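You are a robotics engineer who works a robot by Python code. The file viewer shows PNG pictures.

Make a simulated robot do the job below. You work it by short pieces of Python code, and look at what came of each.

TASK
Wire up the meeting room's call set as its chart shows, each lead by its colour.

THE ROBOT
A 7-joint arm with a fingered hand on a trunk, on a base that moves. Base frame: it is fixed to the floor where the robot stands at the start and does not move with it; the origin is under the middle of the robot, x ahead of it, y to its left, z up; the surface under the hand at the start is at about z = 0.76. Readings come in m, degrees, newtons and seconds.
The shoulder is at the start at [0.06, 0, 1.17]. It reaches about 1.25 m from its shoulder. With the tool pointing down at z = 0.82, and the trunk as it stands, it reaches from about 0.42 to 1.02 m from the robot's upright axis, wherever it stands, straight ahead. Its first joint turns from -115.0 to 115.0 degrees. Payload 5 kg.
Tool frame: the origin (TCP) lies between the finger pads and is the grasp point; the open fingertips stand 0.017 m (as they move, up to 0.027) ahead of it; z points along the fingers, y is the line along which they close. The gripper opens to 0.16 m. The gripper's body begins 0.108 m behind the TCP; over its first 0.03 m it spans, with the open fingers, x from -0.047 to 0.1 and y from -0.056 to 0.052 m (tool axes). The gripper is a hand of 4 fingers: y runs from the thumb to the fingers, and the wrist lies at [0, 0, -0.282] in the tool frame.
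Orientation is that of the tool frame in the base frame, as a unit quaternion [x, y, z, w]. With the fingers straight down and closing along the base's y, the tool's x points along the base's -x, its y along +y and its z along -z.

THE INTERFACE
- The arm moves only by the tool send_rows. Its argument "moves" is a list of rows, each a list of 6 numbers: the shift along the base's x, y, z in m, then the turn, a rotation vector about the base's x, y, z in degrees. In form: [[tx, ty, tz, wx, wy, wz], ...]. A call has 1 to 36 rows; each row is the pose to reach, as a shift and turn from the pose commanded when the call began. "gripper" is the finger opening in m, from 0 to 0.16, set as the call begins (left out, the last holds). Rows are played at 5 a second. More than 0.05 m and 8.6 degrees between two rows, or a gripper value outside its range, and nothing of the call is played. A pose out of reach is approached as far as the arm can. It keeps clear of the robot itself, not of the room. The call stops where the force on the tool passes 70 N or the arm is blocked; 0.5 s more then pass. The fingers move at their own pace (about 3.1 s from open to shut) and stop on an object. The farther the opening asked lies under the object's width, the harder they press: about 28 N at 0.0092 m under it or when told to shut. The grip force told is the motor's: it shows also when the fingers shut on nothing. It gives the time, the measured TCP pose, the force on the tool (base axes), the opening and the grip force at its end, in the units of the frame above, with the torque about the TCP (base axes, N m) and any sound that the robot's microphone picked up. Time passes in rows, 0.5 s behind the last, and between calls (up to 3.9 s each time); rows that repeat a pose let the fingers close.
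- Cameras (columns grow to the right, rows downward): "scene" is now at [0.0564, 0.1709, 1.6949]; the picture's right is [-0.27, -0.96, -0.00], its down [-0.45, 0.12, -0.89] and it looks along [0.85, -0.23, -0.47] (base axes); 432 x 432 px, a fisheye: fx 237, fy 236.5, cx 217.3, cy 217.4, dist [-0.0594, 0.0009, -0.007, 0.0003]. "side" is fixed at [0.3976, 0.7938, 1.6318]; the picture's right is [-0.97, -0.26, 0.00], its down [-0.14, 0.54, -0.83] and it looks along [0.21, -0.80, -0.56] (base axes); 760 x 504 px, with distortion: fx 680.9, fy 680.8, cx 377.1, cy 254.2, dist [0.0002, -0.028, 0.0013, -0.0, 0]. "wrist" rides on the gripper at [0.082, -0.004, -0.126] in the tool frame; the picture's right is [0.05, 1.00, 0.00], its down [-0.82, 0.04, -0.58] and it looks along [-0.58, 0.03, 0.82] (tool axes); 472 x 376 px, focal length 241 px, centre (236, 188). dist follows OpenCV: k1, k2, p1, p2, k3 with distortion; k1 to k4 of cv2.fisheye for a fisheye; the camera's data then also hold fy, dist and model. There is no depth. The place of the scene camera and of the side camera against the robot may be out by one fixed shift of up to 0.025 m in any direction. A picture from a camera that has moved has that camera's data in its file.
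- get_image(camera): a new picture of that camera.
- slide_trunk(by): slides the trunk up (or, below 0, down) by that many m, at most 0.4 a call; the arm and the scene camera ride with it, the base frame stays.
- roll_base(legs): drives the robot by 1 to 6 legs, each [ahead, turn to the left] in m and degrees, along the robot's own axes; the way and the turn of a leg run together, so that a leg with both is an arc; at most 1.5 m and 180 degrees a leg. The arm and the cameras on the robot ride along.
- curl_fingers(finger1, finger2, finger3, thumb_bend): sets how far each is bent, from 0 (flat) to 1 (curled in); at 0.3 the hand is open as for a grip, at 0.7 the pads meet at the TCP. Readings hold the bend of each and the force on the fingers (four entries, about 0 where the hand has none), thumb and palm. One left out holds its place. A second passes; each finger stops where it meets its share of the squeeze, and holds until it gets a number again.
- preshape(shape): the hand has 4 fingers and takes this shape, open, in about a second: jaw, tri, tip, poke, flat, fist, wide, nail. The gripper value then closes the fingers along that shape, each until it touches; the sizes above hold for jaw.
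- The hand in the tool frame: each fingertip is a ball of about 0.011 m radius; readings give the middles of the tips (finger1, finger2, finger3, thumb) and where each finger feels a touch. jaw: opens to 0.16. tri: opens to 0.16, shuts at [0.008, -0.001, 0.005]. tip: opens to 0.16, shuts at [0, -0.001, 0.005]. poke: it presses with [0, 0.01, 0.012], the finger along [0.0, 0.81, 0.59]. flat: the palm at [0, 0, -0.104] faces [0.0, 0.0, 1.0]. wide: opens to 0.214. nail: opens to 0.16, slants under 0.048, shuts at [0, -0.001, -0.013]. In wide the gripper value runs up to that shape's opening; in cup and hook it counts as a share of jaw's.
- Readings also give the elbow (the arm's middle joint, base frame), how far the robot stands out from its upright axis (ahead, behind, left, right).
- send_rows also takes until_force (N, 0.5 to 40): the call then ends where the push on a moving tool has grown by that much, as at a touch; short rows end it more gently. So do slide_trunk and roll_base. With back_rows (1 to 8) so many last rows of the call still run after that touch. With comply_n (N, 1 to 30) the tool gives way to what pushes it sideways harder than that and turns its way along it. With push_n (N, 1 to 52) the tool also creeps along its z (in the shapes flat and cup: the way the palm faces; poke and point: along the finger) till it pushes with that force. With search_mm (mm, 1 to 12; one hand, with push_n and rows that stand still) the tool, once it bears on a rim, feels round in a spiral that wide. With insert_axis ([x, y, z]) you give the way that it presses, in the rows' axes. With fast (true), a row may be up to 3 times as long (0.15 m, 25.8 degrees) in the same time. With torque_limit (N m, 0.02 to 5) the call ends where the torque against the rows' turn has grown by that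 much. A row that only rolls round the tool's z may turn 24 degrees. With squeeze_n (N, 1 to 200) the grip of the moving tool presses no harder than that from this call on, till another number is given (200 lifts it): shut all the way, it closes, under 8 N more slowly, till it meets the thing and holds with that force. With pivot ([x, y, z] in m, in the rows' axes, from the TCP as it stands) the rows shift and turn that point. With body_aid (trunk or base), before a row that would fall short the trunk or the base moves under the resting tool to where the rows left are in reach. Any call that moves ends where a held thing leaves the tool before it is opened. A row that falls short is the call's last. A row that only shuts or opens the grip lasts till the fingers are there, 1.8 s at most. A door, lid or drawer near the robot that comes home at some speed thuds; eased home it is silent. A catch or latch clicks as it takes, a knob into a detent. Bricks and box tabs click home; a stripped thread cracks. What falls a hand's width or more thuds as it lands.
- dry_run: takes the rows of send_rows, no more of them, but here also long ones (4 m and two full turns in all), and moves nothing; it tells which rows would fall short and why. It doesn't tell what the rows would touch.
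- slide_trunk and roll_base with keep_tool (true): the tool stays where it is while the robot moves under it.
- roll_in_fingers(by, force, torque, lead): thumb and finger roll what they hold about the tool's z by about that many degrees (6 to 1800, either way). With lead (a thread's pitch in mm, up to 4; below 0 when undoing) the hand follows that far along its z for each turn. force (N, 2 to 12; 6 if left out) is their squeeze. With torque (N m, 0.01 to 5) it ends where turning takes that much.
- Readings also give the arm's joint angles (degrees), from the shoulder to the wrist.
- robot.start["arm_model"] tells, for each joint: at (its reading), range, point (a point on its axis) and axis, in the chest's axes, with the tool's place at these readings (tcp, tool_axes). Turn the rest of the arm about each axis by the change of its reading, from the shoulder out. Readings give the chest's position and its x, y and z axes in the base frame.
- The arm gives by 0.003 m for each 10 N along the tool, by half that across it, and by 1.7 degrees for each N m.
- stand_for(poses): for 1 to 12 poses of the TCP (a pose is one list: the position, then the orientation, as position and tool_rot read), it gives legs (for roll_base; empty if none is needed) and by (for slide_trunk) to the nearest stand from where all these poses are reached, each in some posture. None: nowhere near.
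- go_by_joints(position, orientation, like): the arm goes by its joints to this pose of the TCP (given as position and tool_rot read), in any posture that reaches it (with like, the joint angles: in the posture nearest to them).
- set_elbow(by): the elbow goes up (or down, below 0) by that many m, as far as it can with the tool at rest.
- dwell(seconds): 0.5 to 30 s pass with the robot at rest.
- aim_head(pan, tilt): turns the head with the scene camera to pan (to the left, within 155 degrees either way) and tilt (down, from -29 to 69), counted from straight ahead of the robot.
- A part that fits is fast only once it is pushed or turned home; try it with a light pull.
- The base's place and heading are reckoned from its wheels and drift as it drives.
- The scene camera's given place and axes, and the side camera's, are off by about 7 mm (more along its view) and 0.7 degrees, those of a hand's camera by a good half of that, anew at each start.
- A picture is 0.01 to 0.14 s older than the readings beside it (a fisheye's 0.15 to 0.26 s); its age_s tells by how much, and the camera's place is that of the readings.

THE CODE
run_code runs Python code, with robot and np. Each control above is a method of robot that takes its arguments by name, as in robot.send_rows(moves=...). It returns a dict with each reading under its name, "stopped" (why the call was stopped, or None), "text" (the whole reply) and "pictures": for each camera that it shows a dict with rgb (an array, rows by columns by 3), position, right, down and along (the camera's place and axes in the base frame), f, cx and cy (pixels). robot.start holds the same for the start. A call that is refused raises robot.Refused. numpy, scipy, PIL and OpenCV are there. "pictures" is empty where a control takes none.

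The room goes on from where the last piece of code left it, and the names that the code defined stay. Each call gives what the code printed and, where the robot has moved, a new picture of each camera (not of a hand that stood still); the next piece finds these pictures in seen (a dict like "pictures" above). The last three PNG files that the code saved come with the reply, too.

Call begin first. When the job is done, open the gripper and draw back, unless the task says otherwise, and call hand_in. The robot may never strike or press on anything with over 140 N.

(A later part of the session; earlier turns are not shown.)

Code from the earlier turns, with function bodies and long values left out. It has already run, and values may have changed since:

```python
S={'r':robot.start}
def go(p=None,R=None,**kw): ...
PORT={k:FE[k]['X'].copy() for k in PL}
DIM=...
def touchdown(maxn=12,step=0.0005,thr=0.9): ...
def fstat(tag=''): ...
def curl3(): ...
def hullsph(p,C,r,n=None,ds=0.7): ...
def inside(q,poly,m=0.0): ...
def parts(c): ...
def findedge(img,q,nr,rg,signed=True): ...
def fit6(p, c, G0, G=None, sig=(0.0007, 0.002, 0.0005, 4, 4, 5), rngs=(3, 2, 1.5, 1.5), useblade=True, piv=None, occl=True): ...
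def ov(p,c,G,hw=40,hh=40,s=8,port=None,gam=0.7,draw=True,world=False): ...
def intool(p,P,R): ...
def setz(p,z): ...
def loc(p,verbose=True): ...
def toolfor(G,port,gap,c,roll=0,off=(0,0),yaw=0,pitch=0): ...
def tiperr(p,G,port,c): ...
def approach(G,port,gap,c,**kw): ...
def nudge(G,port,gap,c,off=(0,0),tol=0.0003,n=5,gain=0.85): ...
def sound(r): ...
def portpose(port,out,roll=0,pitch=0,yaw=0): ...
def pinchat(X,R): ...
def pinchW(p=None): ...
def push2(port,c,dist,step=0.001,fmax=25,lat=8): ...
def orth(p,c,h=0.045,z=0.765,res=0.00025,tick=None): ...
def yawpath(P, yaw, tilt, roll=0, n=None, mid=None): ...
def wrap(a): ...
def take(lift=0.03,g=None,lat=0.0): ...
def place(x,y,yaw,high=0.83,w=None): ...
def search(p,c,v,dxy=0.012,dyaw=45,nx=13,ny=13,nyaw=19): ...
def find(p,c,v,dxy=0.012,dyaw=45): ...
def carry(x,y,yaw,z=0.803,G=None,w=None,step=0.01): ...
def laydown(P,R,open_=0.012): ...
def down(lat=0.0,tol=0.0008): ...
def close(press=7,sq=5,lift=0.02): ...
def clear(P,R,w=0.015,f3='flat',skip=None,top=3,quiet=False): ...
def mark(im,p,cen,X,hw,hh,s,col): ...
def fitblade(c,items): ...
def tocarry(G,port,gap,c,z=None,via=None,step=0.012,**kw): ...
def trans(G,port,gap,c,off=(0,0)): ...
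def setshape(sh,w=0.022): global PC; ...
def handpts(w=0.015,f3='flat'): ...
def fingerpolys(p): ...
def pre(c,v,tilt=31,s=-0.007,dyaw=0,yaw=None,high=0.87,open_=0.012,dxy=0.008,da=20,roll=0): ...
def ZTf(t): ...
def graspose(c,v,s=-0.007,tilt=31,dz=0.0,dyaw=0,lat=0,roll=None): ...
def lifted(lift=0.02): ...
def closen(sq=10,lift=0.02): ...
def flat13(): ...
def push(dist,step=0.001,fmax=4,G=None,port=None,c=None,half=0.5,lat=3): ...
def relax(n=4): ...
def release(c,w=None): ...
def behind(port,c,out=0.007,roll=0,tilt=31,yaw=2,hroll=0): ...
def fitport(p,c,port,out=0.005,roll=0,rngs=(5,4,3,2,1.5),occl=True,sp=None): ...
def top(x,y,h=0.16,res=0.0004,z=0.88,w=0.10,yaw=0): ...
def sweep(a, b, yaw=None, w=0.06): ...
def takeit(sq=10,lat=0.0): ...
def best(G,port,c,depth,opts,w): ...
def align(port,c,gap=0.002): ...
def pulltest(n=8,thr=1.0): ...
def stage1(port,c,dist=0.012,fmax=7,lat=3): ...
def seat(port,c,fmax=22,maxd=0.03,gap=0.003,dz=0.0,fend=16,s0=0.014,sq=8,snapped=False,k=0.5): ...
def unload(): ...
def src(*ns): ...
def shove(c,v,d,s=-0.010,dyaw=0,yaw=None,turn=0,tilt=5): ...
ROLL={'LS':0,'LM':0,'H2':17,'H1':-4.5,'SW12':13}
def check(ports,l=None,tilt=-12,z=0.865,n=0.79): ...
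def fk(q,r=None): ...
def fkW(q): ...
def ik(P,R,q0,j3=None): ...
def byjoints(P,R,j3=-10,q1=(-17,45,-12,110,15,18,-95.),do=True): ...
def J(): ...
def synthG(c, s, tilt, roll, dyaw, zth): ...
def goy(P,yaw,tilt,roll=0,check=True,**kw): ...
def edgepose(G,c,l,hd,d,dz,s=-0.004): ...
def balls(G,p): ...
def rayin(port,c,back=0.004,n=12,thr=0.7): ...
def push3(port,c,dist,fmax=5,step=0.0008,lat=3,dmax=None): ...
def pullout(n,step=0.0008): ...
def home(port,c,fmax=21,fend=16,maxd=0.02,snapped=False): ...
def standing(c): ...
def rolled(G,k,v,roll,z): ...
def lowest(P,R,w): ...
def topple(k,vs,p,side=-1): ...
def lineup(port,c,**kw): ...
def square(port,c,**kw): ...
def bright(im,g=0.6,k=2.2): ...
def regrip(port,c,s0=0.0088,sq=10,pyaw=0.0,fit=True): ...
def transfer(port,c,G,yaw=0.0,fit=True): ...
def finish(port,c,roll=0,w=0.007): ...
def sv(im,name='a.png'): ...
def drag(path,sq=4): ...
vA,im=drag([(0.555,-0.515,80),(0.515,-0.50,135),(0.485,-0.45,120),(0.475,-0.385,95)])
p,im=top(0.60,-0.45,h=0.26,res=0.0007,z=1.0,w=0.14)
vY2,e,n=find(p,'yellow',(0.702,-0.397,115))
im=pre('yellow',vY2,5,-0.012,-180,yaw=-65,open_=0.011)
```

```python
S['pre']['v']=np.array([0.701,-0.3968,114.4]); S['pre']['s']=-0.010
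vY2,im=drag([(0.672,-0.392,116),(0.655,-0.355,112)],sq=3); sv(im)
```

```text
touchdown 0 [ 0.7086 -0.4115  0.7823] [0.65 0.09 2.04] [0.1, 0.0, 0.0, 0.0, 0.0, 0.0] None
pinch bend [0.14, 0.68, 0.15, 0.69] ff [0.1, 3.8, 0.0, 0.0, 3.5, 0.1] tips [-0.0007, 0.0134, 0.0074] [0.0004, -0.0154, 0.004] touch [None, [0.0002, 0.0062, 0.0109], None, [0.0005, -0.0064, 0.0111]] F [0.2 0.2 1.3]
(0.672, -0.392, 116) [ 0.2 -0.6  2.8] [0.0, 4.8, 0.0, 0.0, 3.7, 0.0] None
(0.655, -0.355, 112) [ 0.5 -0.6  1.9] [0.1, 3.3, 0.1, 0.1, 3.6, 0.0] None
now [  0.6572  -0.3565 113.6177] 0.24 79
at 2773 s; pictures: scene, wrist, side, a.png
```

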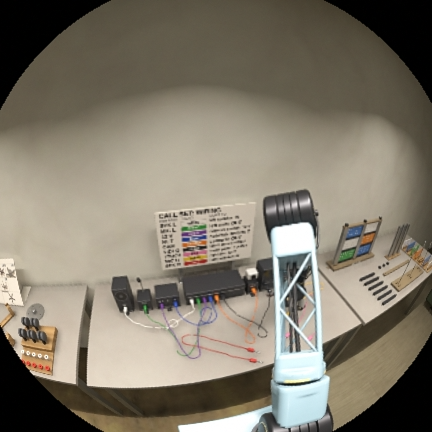

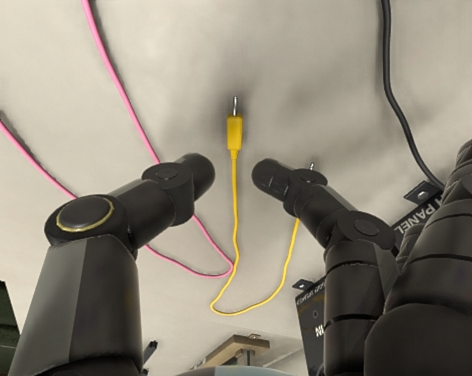

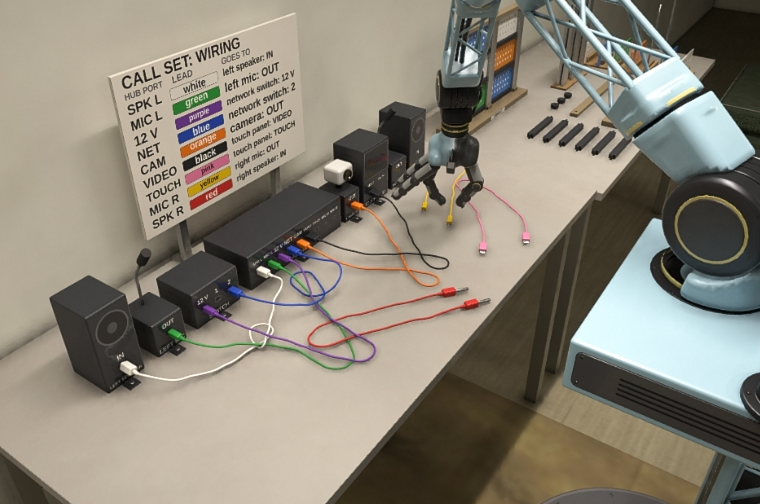

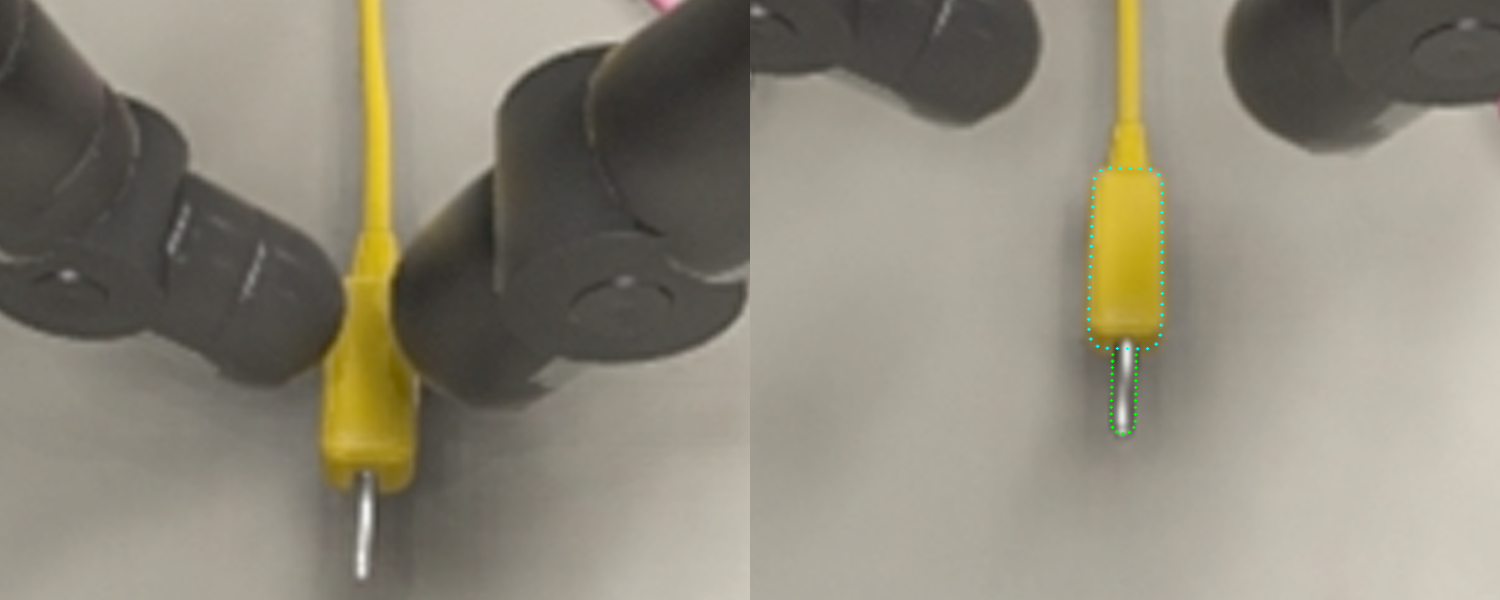

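```python
go(np.array([0.68,-0.40,0.89]),step=0.015,quiet=True)
setshape('nail',0.022)
goy((0.70,-0.40,0.89),-244,2,0,quiet=True); J()
c='yellow'
im=pre(c,(0.7414,-0.3782,111.6),tilt=12,s=-0.0025,open_=0.011,roll=3.5,dyaw=4,yaw=-244); sv(im,'a.png'); J()
d=S['pre']; P,R=graspose(c,d['v'],d['s'],d['tilt'],0,d['dyaw']); print([ (P+R.apply(t)).round(4) for t in d['p']['tips']])
sv(orth(d['p'],(0.70,-0.42),0.14,res=0.0004),'b.png')
```

```text
joints [-1.6, 66.4, -59.8, 85.5, 61.0, 67.2, 83.3]
pre [   0.7385   -0.3782 -246.2678] 0.13 79 w 0.0225
clearance mm [('plugTPV:th', np.float64(25.1)), ('relTPV:th', np.float64(28.6))]
joints [7.1, 78.6, -54.1, 63.9, 59.0, 77.1, 94.8]
[array([ 0.6514, -0.4844,  0.7772]), array([ 0.7293, -0.4104,  0.7741]), array([ 0.6244, -0.4327,  0.79  ]), array([ 0.7689, -0.3897,  0.7726])]
at 2788 s; pictures: scene, wrist, side, a.png, b.png
```

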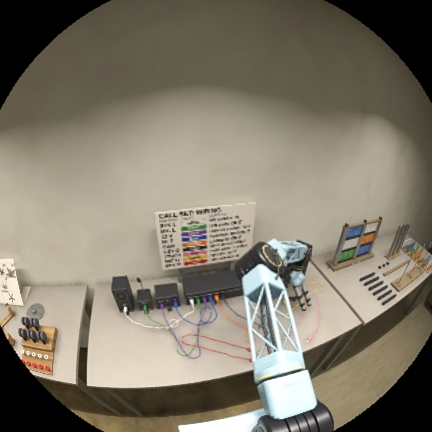

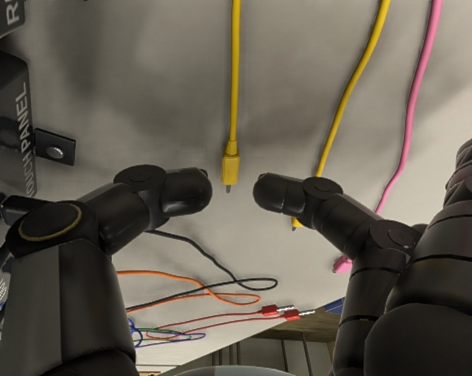

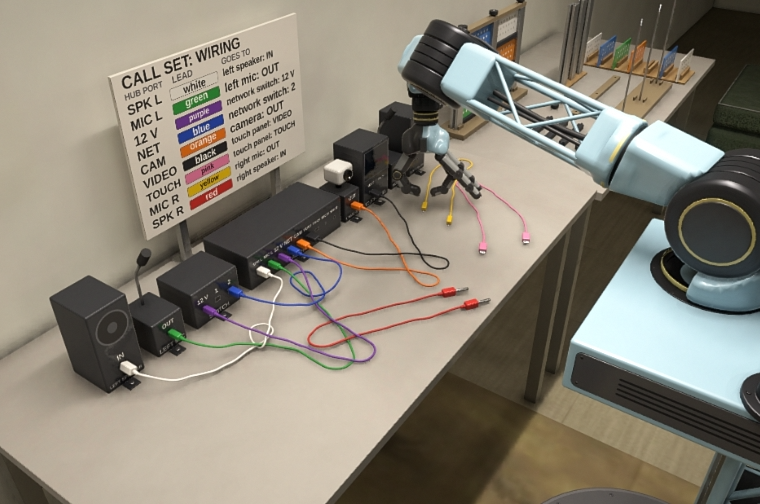

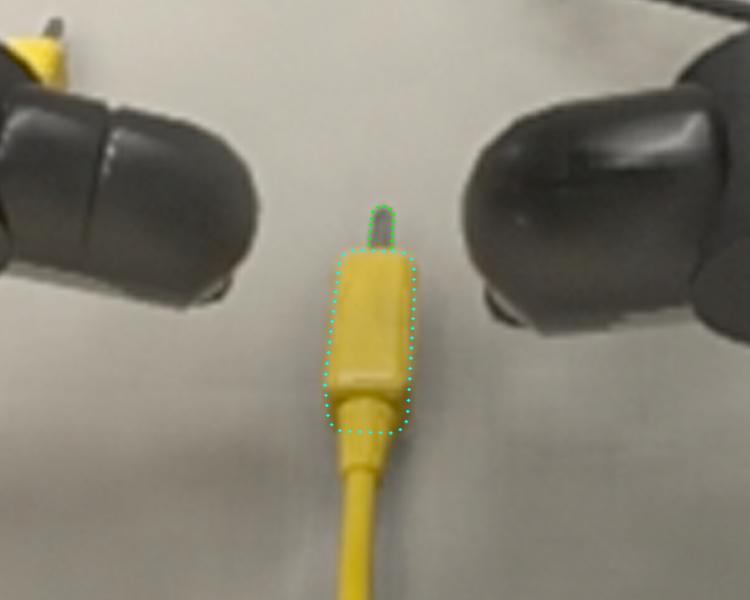

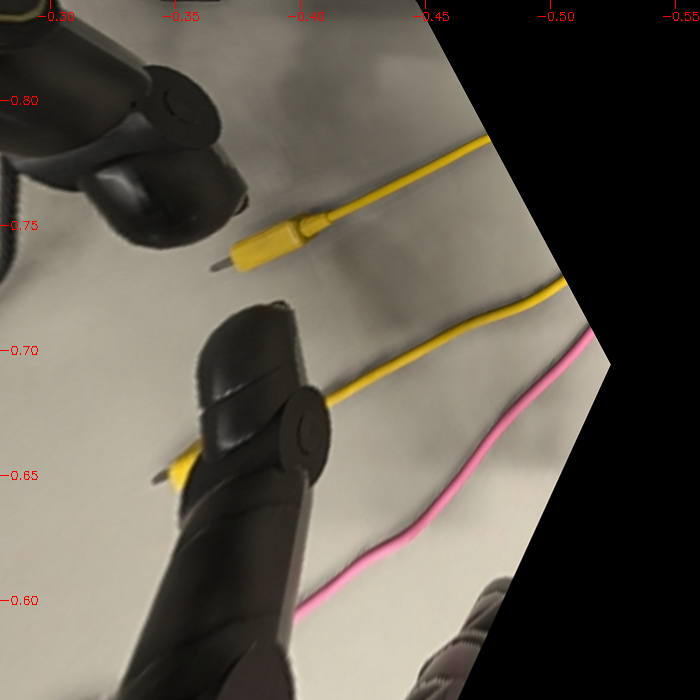

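```python
im=takeit(10); sv(im); J()
```

```text
touchdown 2 [ 0.7458 -0.3971  0.7622] [0.05 0.38 1.16] [0.0, 0.0, 0.0, 0.0, 1.3, 0.1] [None, None, None, [0.0071, -0.023, -0.0018]]
down [   0.739    -0.3775 -246.2715] 0.17 78 s -3.1 lat 1.4 h 7.6
touchdown 1 [ 0.7484 -0.3955  0.7612] [-0.64 -0.43  1.04] [0.1, 0.1, 0.1, 0.0, 0.7, 0.0] [None, None, None, [0.0078, -0.0255, -0.0022]]
down [   0.7386   -0.3769 -245.8474] 0.16 78 s -2.5 lat -1.9 h 7.6
touchdown 2 [ 0.7475 -0.3982  0.7608] [-0.1   0.56  1.98] [0.0, 0.1, 0.0, 0.1, 2.2, 0.0] [None, None, None, [0.0084, -0.0234, -0.0016]]
down [   0.7394   -0.3773 -246.0842] 0.16 78 s -1.8 lat 0.3 h 7.6
closed bend [0.14, 0.74, 0.26, 0.58] ff [2.1, 8.8, 0.0, 0.0, 8.8, 0.1] tips [-0.0001, 0.0122, -0.012] [0.0, -0.017, -0.0143] touch [[0.0317, 0.1112, 0.0048], [-0.0007, 0.0034, -0.0121], None, [0.0003, -0.0083, -0.0122]] F [-1.5 -1.   3. ]
lift bend [0.27, 0.74, 0.27, 0.58] ff [0.1, 8.9, 0.0, 0.0, 8.8, 0.0] tips [-0.0001, 0.0122, -0.012] [0.0, -0.017, -0.0143] touch [None, [-0.0004, 0.0041, -0.0117], None, [0.0007, -0.0081, -0.0125]] F [ 0.2  0.3 -0.1]
fit6 d(mm) [ 0.47 -0.33  0.5 ] rot(r,p,y) [1.5 0.8 1.6] res 0.21 n 34 22
balls from rear centre (mm) [ 1.1 12.9  6.6] [  1.6 -16.4   7.8] hand vs plug ytr [ 1.9 12.7  2. ]
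flat bend [0.0, 0.74, 0.01, 0.58] ff [0.1, 8.9, 0.0, 0.0, 8.9, 0.1] tips [-0.0001, 0.0122, -0.012] [0.0, -0.017, -0.0143] touch [None, [-0.0003, 0.0051, -0.0128], None, [-0.0006, -0.0092, -0.012]] F [-0.2  0.3 -0. ]
joints [6.1, 79.1, -55.0, 64.7, 59.5, 76.7, 92.7]
at 2815 s; pictures: scene, wrist, side, a.png
```

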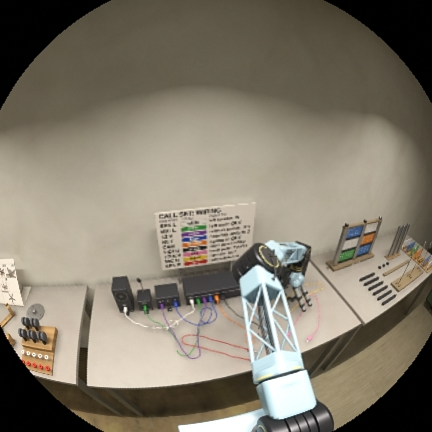

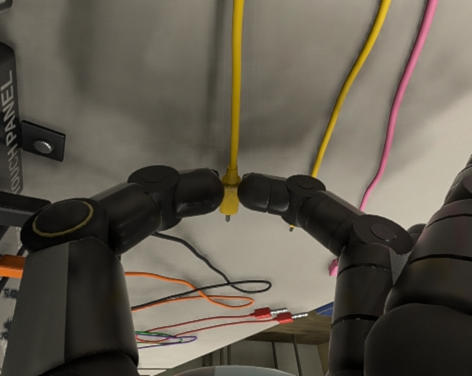

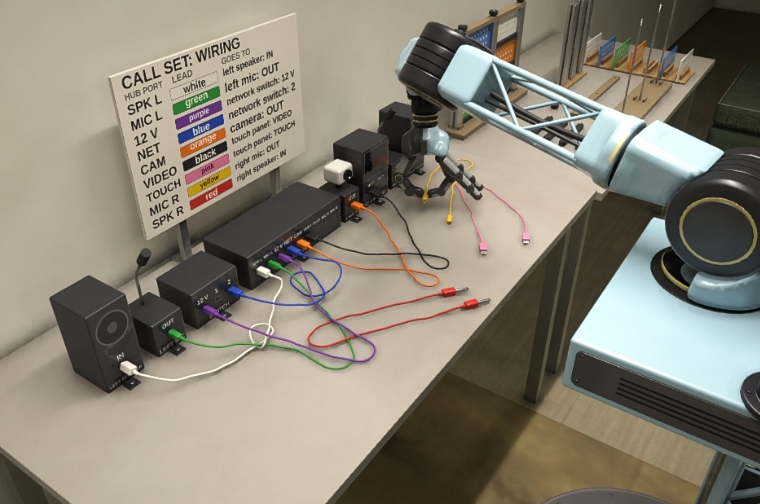

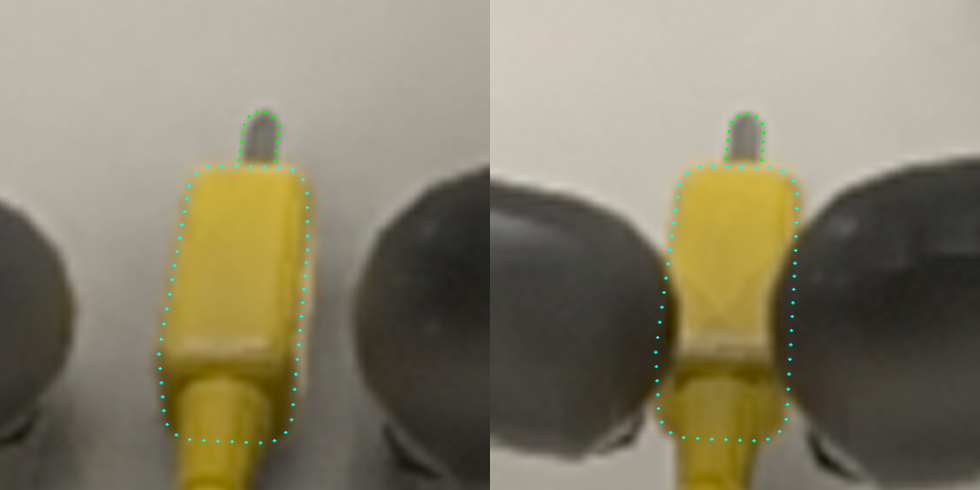

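```python
def held(): return S['r']['finger forces'][1]>0.8 and not S['r']['stopped']
def swing(P,y0,y1,tilt=3):
    r=go(np.r_[S['cmd'][0][:2],0.83],step=0.008,quiet=True); assert held()
    r=goy(P,y0,tilt,0,step=0.012,astep=3,quiet=True); assert held()
    for y in np.linspace(y0,y1,3)[1:]:
        r=goy(P,y,tilt,0,step=0.012,astep=5,quiet=True); J(); assert held()
swing((0.70,-0.50,0.97),S['yaw'],0); fstat()
```

```text
joints [13.5, 56.1, -42.9, 74.5, 35.5, 62.9, -26.5]
joints [30.2, 47.8, -14.3, 77.6, 15.6, 53.7, -138.8]
 bend [0.0, 0.74, 0.01, 0.58] ff [0.0, 8.9, 0.0, 0.0, 8.7, 0.0] tips [-0.0001, 0.0122, -0.012] [0.0, -0.017, -0.0143] touch [None, [-0.0003, 0.004, -0.0116], None, [0.0004, -0.0077, -0.0121]] F [0.2 1.3 0.7]
at 2831 s; pictures: scene, wrist, side
```

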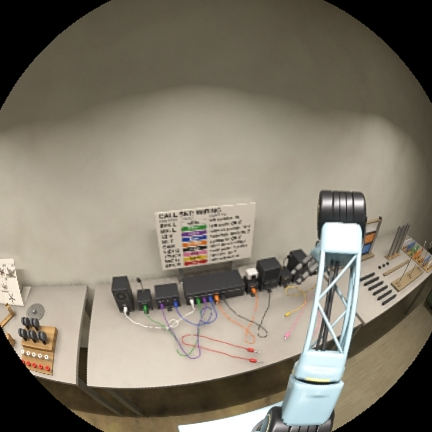

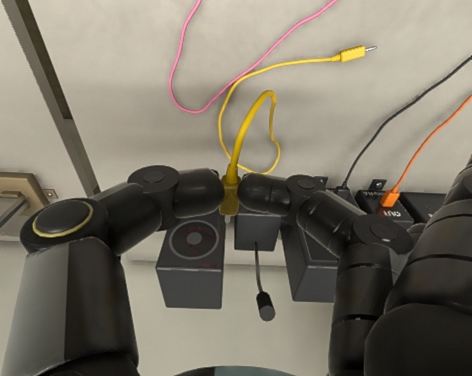

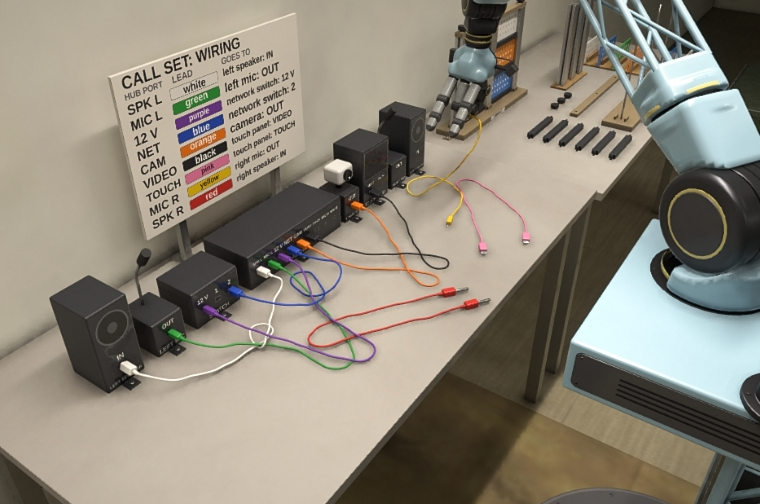

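```python
port='RM'
goy((0.73,-0.47,0.86),4,12,2,step=0.01,astep=3,quiet=True); assert held()
best(S['hold']['G'],port,c,0.009,[(0,0,0),(3,0,0),(4.5,0,0),(3,0,8),(3,0,15)],DIM[c][1]-0.002)
im=lineup(port,c,yaw=3.5,roll=6); sv(im)
```

```text
(0, 0, 0) clearance mm [('TP:f3', np.float64(-5.8)), ('plugTPV:f3', np.float64(2.8))]
(3, 0, 0) clearance mm [('TP:f3', np.float64(0.8)), ('plugTPV:f3', np.float64(2.8))]
(4.5, 0, 0) clearance mm [('plugTPV:f3', np.float64(2.8)), ('TP:f3', np.float64(4.1))]
(3, 0, 8) clearance mm [('TP:f3', np.float64(0.6)), ('RS:palm', np.float64(4.2))]
(3, 0, 15) clearance mm [('TP:f3', np.float64(0.3)), ('RS:palm', np.float64(3.6))]
carried bend [0.0, 0.74, 0.01, 0.58] ff [0.1, 9.0, 0.0, 0.1, 8.8, 0.0] tips [-0.0001, 0.0122, -0.012] [0.0, -0.017, -0.0143] touch [None, [-0.0001, 0.0044, -0.0118], None, [0.0005, -0.0083, -0.012]] F [-1.1 -0.5 -0.2]
loc 6 shift [-0.22  1.49 -0.34] res 0.05 ['TPT', 'L_TPT', 'L_RM', 'N5_-1', 'N6_-1', 'N6_1']
fit6 d(mm) [ 0.04 -0.18  0.05] rot(r,p,y) [ 1.1 -0.5  1.2] res 0.08 n 35 24
tip-port mm [-69.75  -0.63   0.13] ypr [2.7 1.8 5.3]
joints [37.7, 61.4, -1.0, 75.1, 24.0, 41.4, -150.4]
balls from rear centre (mm) [ 1.4 12.7  7.1] [  2.2 -16.5   8.1] hand vs plug ytr [ 2.3 11.4  2.5]
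clearance mm [('RS:palm', np.float64(4.6)), ('TP:f3', np.float64(6.0)), ('plugTPV:f3', np.float64(16.7))]
tip-port mm [-17.36  -1.     0.28] ypr [2.8 1.7 5.3]
tip-port mm [-4.63  0.05 -0.08] ypr [2.8 1.8 5.3]
tip-port mm [-2.13  0.29  0.54] ypr [2.8 1.8 5.3]
tip-port mm [-1.81 -0.01 -0.06] ypr [2.8 1.7 5.3]
at 2843 s; pictures: scene, wrist, side, a.png
```

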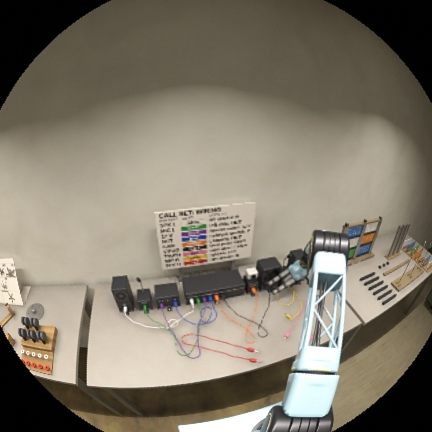

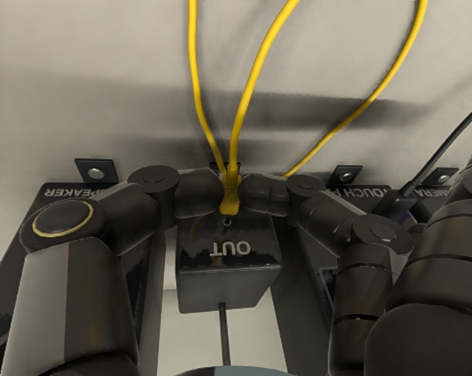

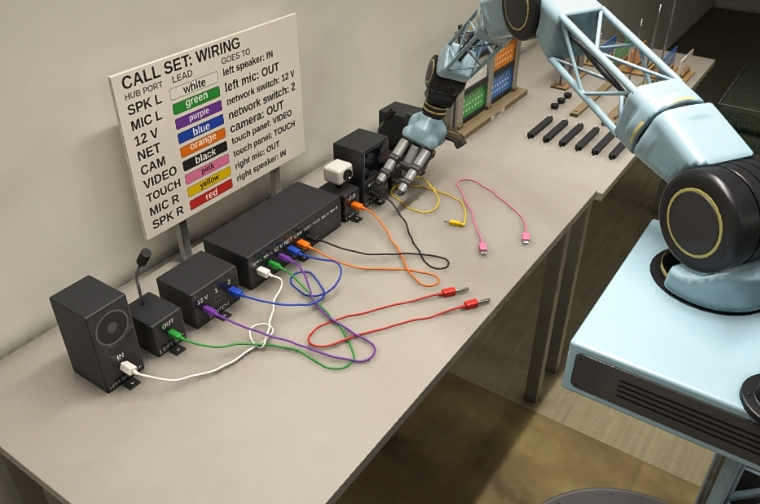

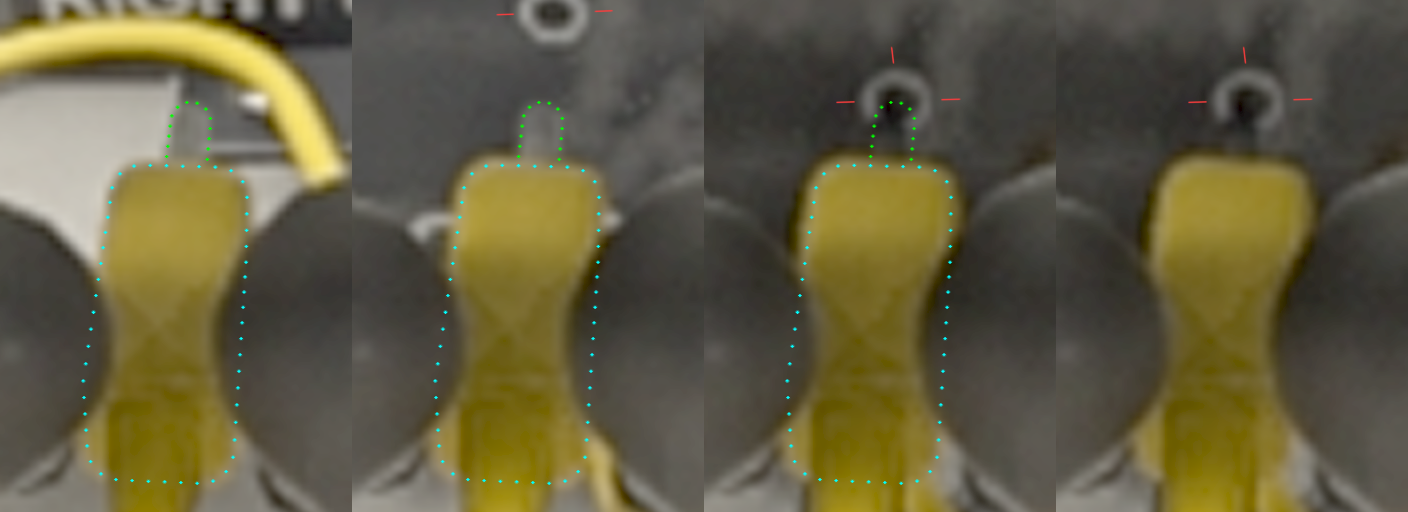

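```python
e,im=push3(port,c,0.011,fmax=6,dmax=8.5); sv(im)
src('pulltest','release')
```

```text
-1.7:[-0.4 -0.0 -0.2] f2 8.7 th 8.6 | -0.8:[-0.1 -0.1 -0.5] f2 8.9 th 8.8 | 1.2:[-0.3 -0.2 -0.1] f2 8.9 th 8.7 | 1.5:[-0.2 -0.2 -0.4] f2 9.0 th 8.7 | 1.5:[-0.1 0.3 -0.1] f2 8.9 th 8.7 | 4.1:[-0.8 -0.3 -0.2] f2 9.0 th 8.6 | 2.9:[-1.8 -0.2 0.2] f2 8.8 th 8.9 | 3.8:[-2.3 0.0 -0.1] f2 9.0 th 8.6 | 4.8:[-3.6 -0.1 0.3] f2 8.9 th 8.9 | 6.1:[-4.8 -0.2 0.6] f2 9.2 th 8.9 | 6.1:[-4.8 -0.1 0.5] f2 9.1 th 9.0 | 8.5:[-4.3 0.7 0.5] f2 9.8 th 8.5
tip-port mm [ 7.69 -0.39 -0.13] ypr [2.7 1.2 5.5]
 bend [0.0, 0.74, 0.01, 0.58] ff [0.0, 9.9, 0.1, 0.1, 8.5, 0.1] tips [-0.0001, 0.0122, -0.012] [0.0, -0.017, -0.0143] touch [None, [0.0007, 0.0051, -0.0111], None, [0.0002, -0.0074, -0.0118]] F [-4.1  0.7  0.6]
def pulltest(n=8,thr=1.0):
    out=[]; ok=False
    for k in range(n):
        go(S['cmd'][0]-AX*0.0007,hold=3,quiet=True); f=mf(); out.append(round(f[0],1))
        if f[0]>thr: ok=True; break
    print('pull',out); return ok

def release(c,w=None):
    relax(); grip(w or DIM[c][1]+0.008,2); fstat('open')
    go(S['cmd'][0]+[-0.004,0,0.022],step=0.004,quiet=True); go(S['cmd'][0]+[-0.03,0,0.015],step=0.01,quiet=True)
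at 2857 s; pictures: scene, wrist, side, a.png
```

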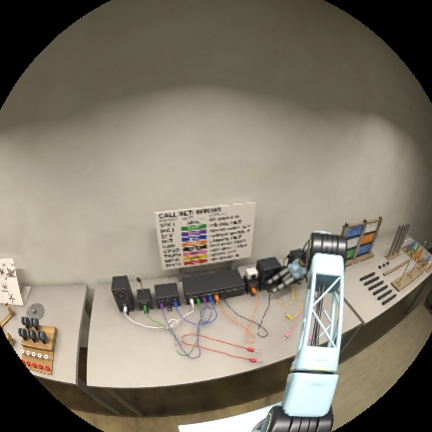

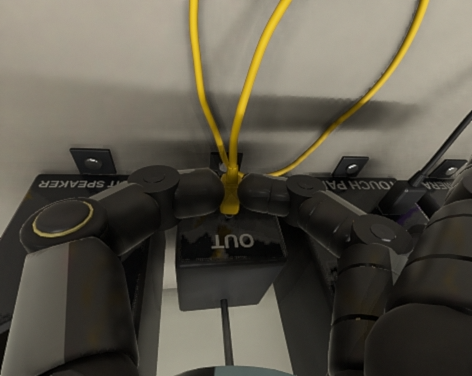

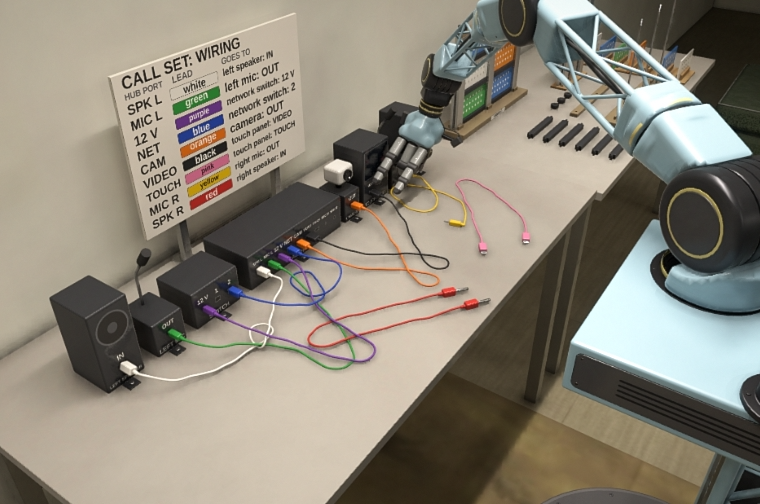

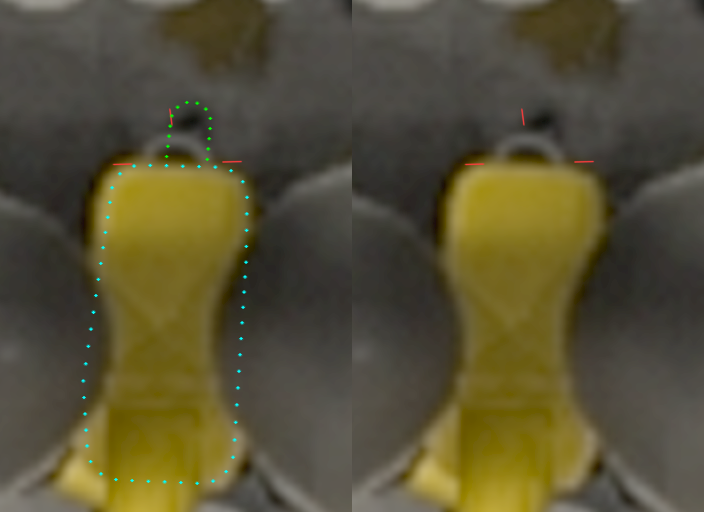

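```python
pulltest(10,0.8); release(c,DIM[c][1]+0.007)
im=behind(port,c,0.006,5); sv(im); J()
R=S['beh']['R']; clear(pinchat(PORT[port]+[-0.036,0,0],R),R,0.003,skip=port,top=3)
```

```text
pull [np.float64(-2.2), np.float64(-1.3), np.float64(1.5)]
open bend [0.0, 0.71, 0.02, 0.56] ff [0.0, 0.0, 0.0, 0.0, 0.0, 0.0] tips [0.0004, 0.0195, -0.0119] [-0.0008, -0.0223, -0.0139] touch None F [0.1 0.1 0.1]
loc 7 shift [-1.25 -0.1  -0.6 ] res 0.03 ['L_TPV', 'L_RM', 'RS', 'N5_-1', 'N5_1', 'N7_-1', 'N7_1']
fitport RM out mm 8.5 roll 7.2 pitch -0.9 yaw 4.1 res 0.11 58
joints [49.5, 58.4, 18.0, 85.7, 23.6, 15.3, -156.4]
clearance mm [('TP:f3', np.float64(13.9)), ('plugTPV:f3', np.float64(15.3)), ('relTPV:f3', np.float64(18.6))]
at 2877 s; pictures: scene, wrist, side, a.png
```

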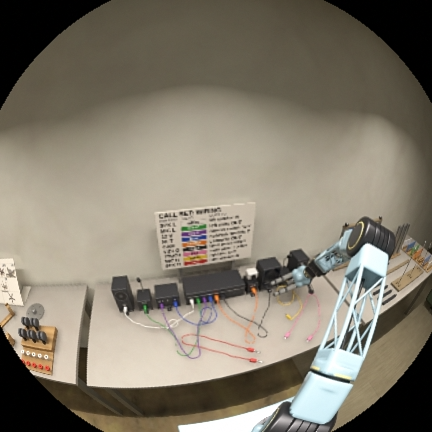

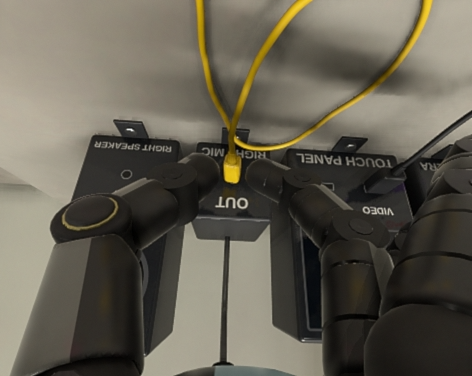

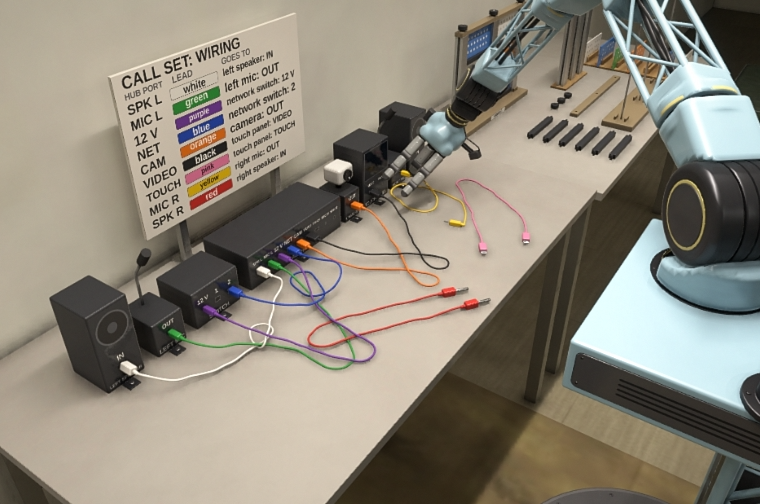

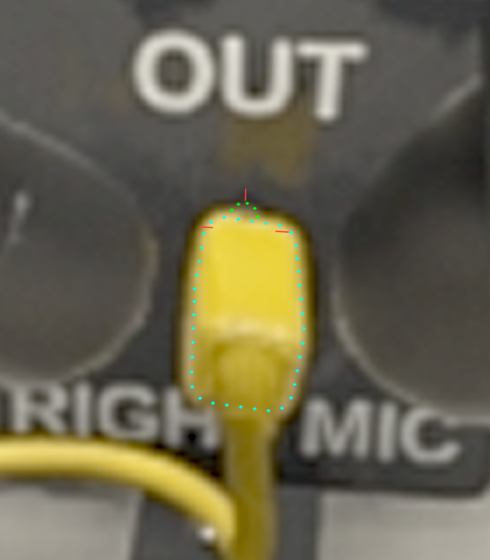

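```python
sn,im=seat(port,c); print(sn); sv(im)
```

```text
clearance mm [('plugTPV:f3', np.float64(15.3)), ('TP:f3', np.float64(17.9))]
on relief bend [0.05, 0.69, 0.05, 0.7] ff [0.0, 0.5, 0.0, 0.0, 0.2, 0.0] tips [0.0009, 0.0119, 0.0083] [-0.0002, -0.0121, 0.0059] touch [None, [-0.0042, 0.0039, 0.0114], None, None] F [-0.8  0.3  0.2]
start [-51.7  -2.8   0.4] [-2.1  0.  -0.3]
-51:[-3.7 0.1 -0.2] | -50:[-5.3 -0.2 0.2] | -50:[-6.0 -0.3 0.2] | -50:[-7.5 -0.0 -0.0] | -49:[-8.7 -0.2 0.3] | -48:[-9.6 -0.1 0.4] | -48:[-10.9 -0.2 0.3] | -47:[-11.6 -0.1 0.5] | -45:[-10.3 -0.4 0.9] | -45:[-9.5 -0.9 0.6] | -44:[-9.7 -0.1 0.3]['heard: snap'] | -43:[-11.9 -0.7 0.3] | -43:[-11.9 -0.6 0.2] | -43:[-14.3 -0.5 1.0] | -43:[-15.5 -1.2 0.5] | -40:[-17.8 -1.0 1.1]
end bend [0.27, 0.68, 0.27, 0.7] ff [0.0, 2.5, 0.0, 0.1, 3.6, 0.1] tips [0.0, 0.0131, 0.0079] [0.0001, -0.0112, 0.0048] touch [None, [-0.0019, 0.0039, 0.0089], None, [-0.0015, -0.001, 0.0098]] F [-17.8  -1.    1.1]
True
at 2901 s; pictures: scene, wrist, side, a.png
```

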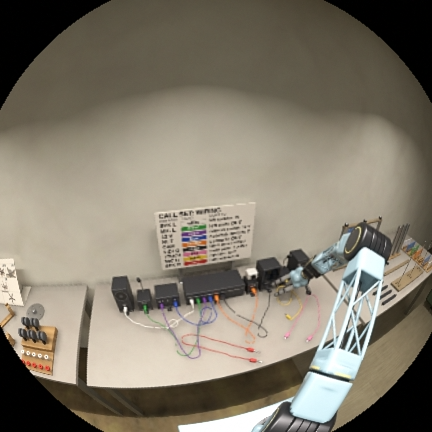

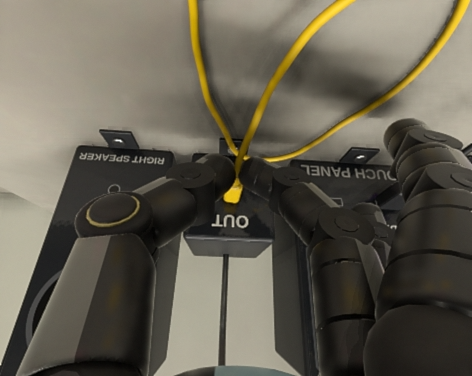

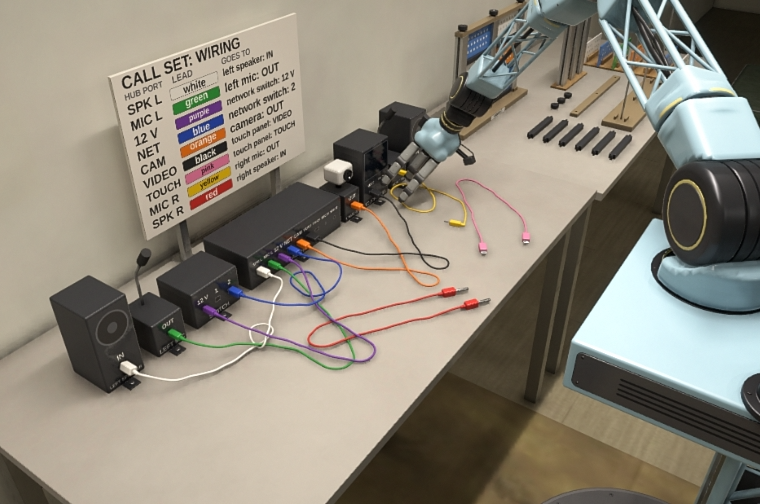

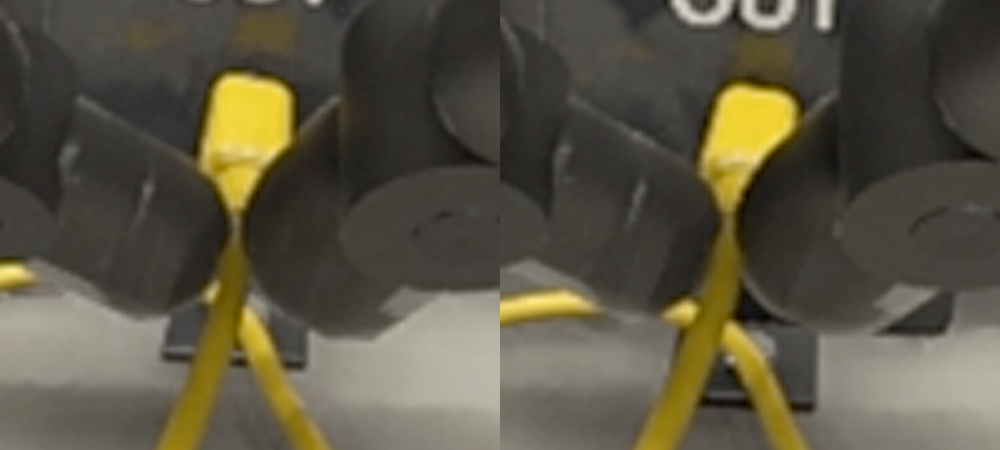

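```python
im=finish(port,c,6); ROLL['RM']=6; sv(im); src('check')
```

```text
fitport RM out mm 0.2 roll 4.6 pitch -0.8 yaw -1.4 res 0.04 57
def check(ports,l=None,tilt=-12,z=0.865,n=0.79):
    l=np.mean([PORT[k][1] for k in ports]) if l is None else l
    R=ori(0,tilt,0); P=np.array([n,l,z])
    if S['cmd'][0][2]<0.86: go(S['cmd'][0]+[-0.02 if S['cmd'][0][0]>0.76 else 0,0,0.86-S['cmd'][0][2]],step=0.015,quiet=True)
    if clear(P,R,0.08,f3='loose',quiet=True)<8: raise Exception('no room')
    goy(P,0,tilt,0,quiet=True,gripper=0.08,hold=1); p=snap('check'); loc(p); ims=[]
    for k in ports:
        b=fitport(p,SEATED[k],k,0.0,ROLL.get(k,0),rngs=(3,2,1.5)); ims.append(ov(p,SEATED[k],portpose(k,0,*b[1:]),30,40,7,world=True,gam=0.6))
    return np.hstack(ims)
at 2909 s; pictures: scene, wrist, side, a.png
```

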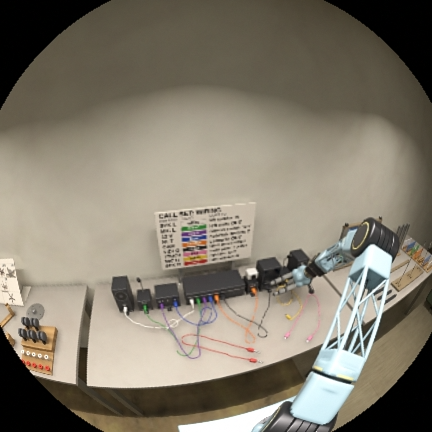

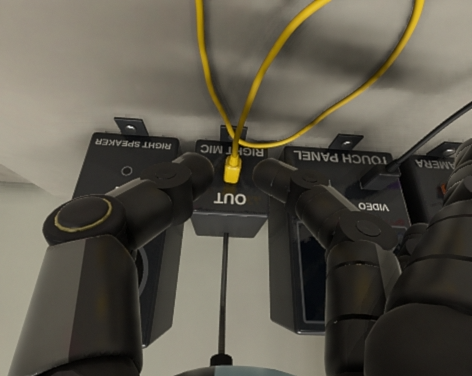

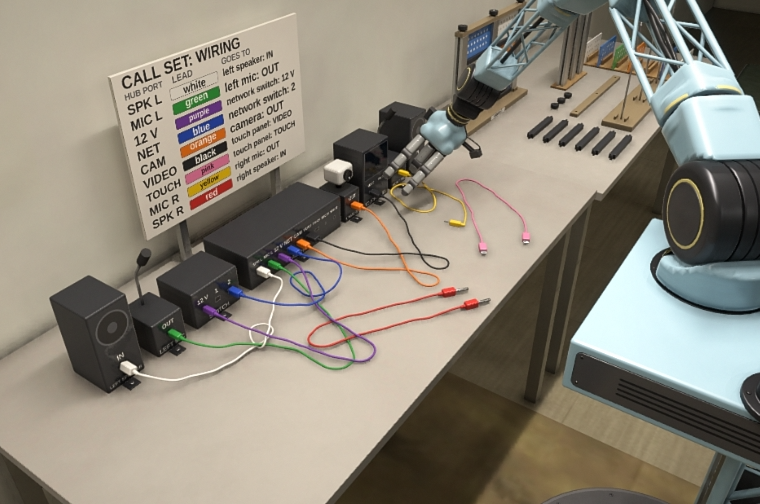

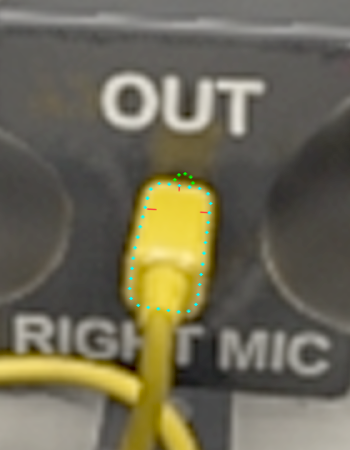

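```python
go(S['cmd'][0]+[-0.05,0,0.05],step=0.015,quiet=True)
p,im=top(0.62,-0.40,h=0.24,res=0.0006,z=0.98,w=0.14); sv(im,'a.png'); J()
```

```text
joints [34.6, 35.6, -1.6, 98.3, 1.3, 45.8, -126.9]
at 2912 s; pictures: scene, wrist, side, a.png
```

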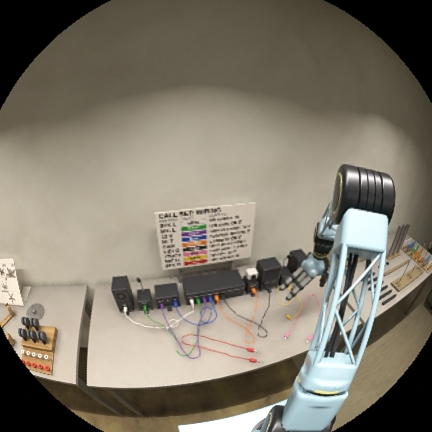

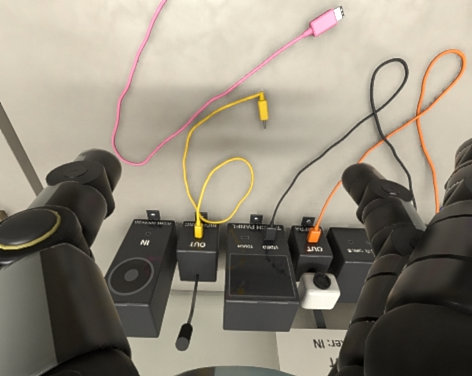

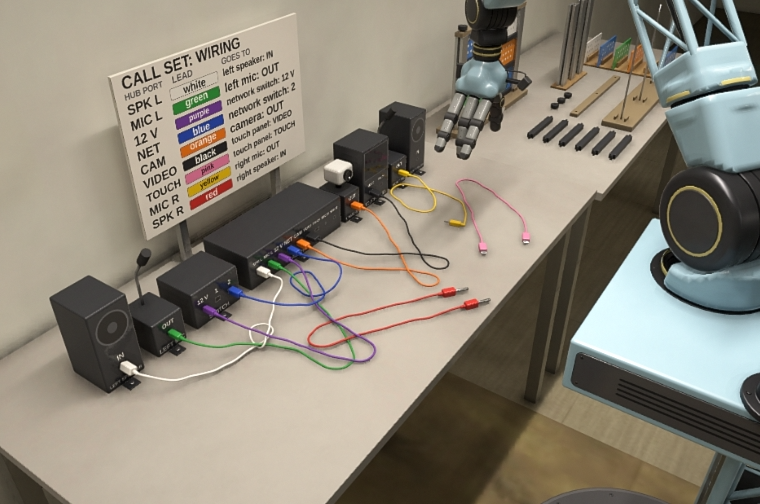

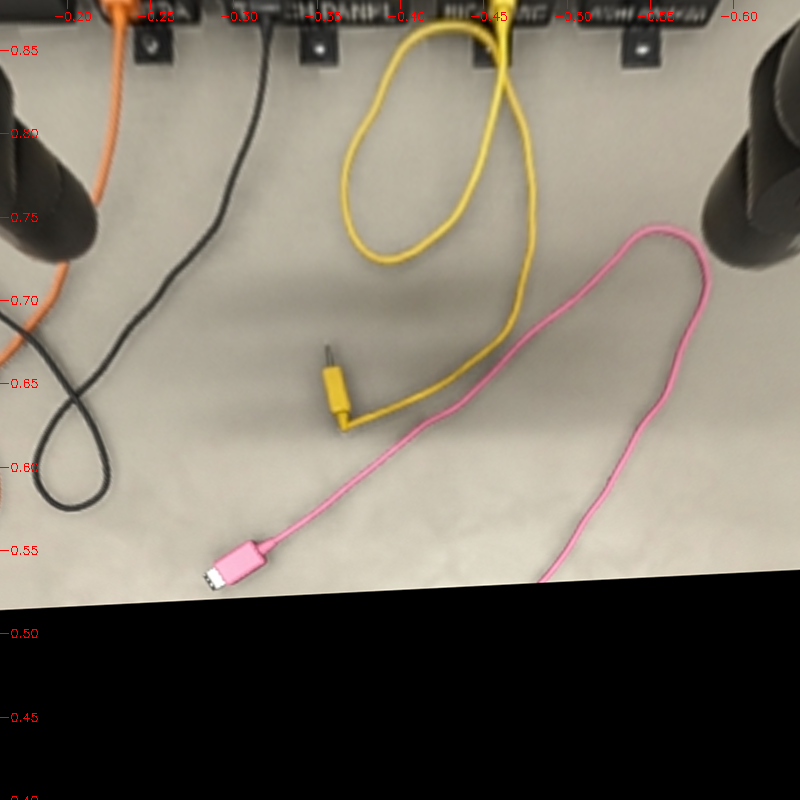

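```python
vY2,e,n=find(p,'yellow',(0.66,-0.358,12)); print(vY2,e,n)
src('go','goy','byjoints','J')
```

```text
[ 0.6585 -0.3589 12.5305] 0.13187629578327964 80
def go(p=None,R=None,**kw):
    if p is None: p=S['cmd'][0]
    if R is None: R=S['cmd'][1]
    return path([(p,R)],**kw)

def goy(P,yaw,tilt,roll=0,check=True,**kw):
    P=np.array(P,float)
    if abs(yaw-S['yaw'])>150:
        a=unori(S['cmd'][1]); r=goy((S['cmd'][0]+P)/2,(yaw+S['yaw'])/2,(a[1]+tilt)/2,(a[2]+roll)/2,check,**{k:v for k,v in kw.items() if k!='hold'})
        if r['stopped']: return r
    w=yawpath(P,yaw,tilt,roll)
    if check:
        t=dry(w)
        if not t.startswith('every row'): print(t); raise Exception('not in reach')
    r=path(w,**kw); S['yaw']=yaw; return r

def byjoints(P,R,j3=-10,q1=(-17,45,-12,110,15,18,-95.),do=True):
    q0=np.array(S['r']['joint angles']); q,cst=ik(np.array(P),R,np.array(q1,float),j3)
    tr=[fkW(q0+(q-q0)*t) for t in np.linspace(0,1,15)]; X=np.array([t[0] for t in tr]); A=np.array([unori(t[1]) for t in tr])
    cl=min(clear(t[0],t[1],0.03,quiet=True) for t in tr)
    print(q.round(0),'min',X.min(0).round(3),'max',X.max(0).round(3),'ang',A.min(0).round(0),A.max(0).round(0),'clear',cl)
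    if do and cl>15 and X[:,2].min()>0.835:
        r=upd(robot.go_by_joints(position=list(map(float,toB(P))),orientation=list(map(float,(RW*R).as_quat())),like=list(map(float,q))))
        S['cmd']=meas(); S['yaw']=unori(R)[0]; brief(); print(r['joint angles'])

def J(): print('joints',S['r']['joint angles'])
at 2912 s; pictures: none, as the robot has not moved
```

```python
go(np.array([0.63,-0.365,0.90]),step=0.015,quiet=True); setshape('nail',0.022)
goy((0.63,-0.365,0.88),-280,2,0,quiet=True); J()
try:
    goy((0.63,-0.365,0.86),-343,2,2,quiet=True); J()
except Exception as ex: print(ex)
```

```text
joints [-5.7, 61.2, -59.0, 100.5, 63.4, 59.8, 110.9]
joints [-8.3, 67.6, -64.7, 101.2, 72.6, 64.5, 169.3]
at 2930 s; pictures: scene, wrist, side
```

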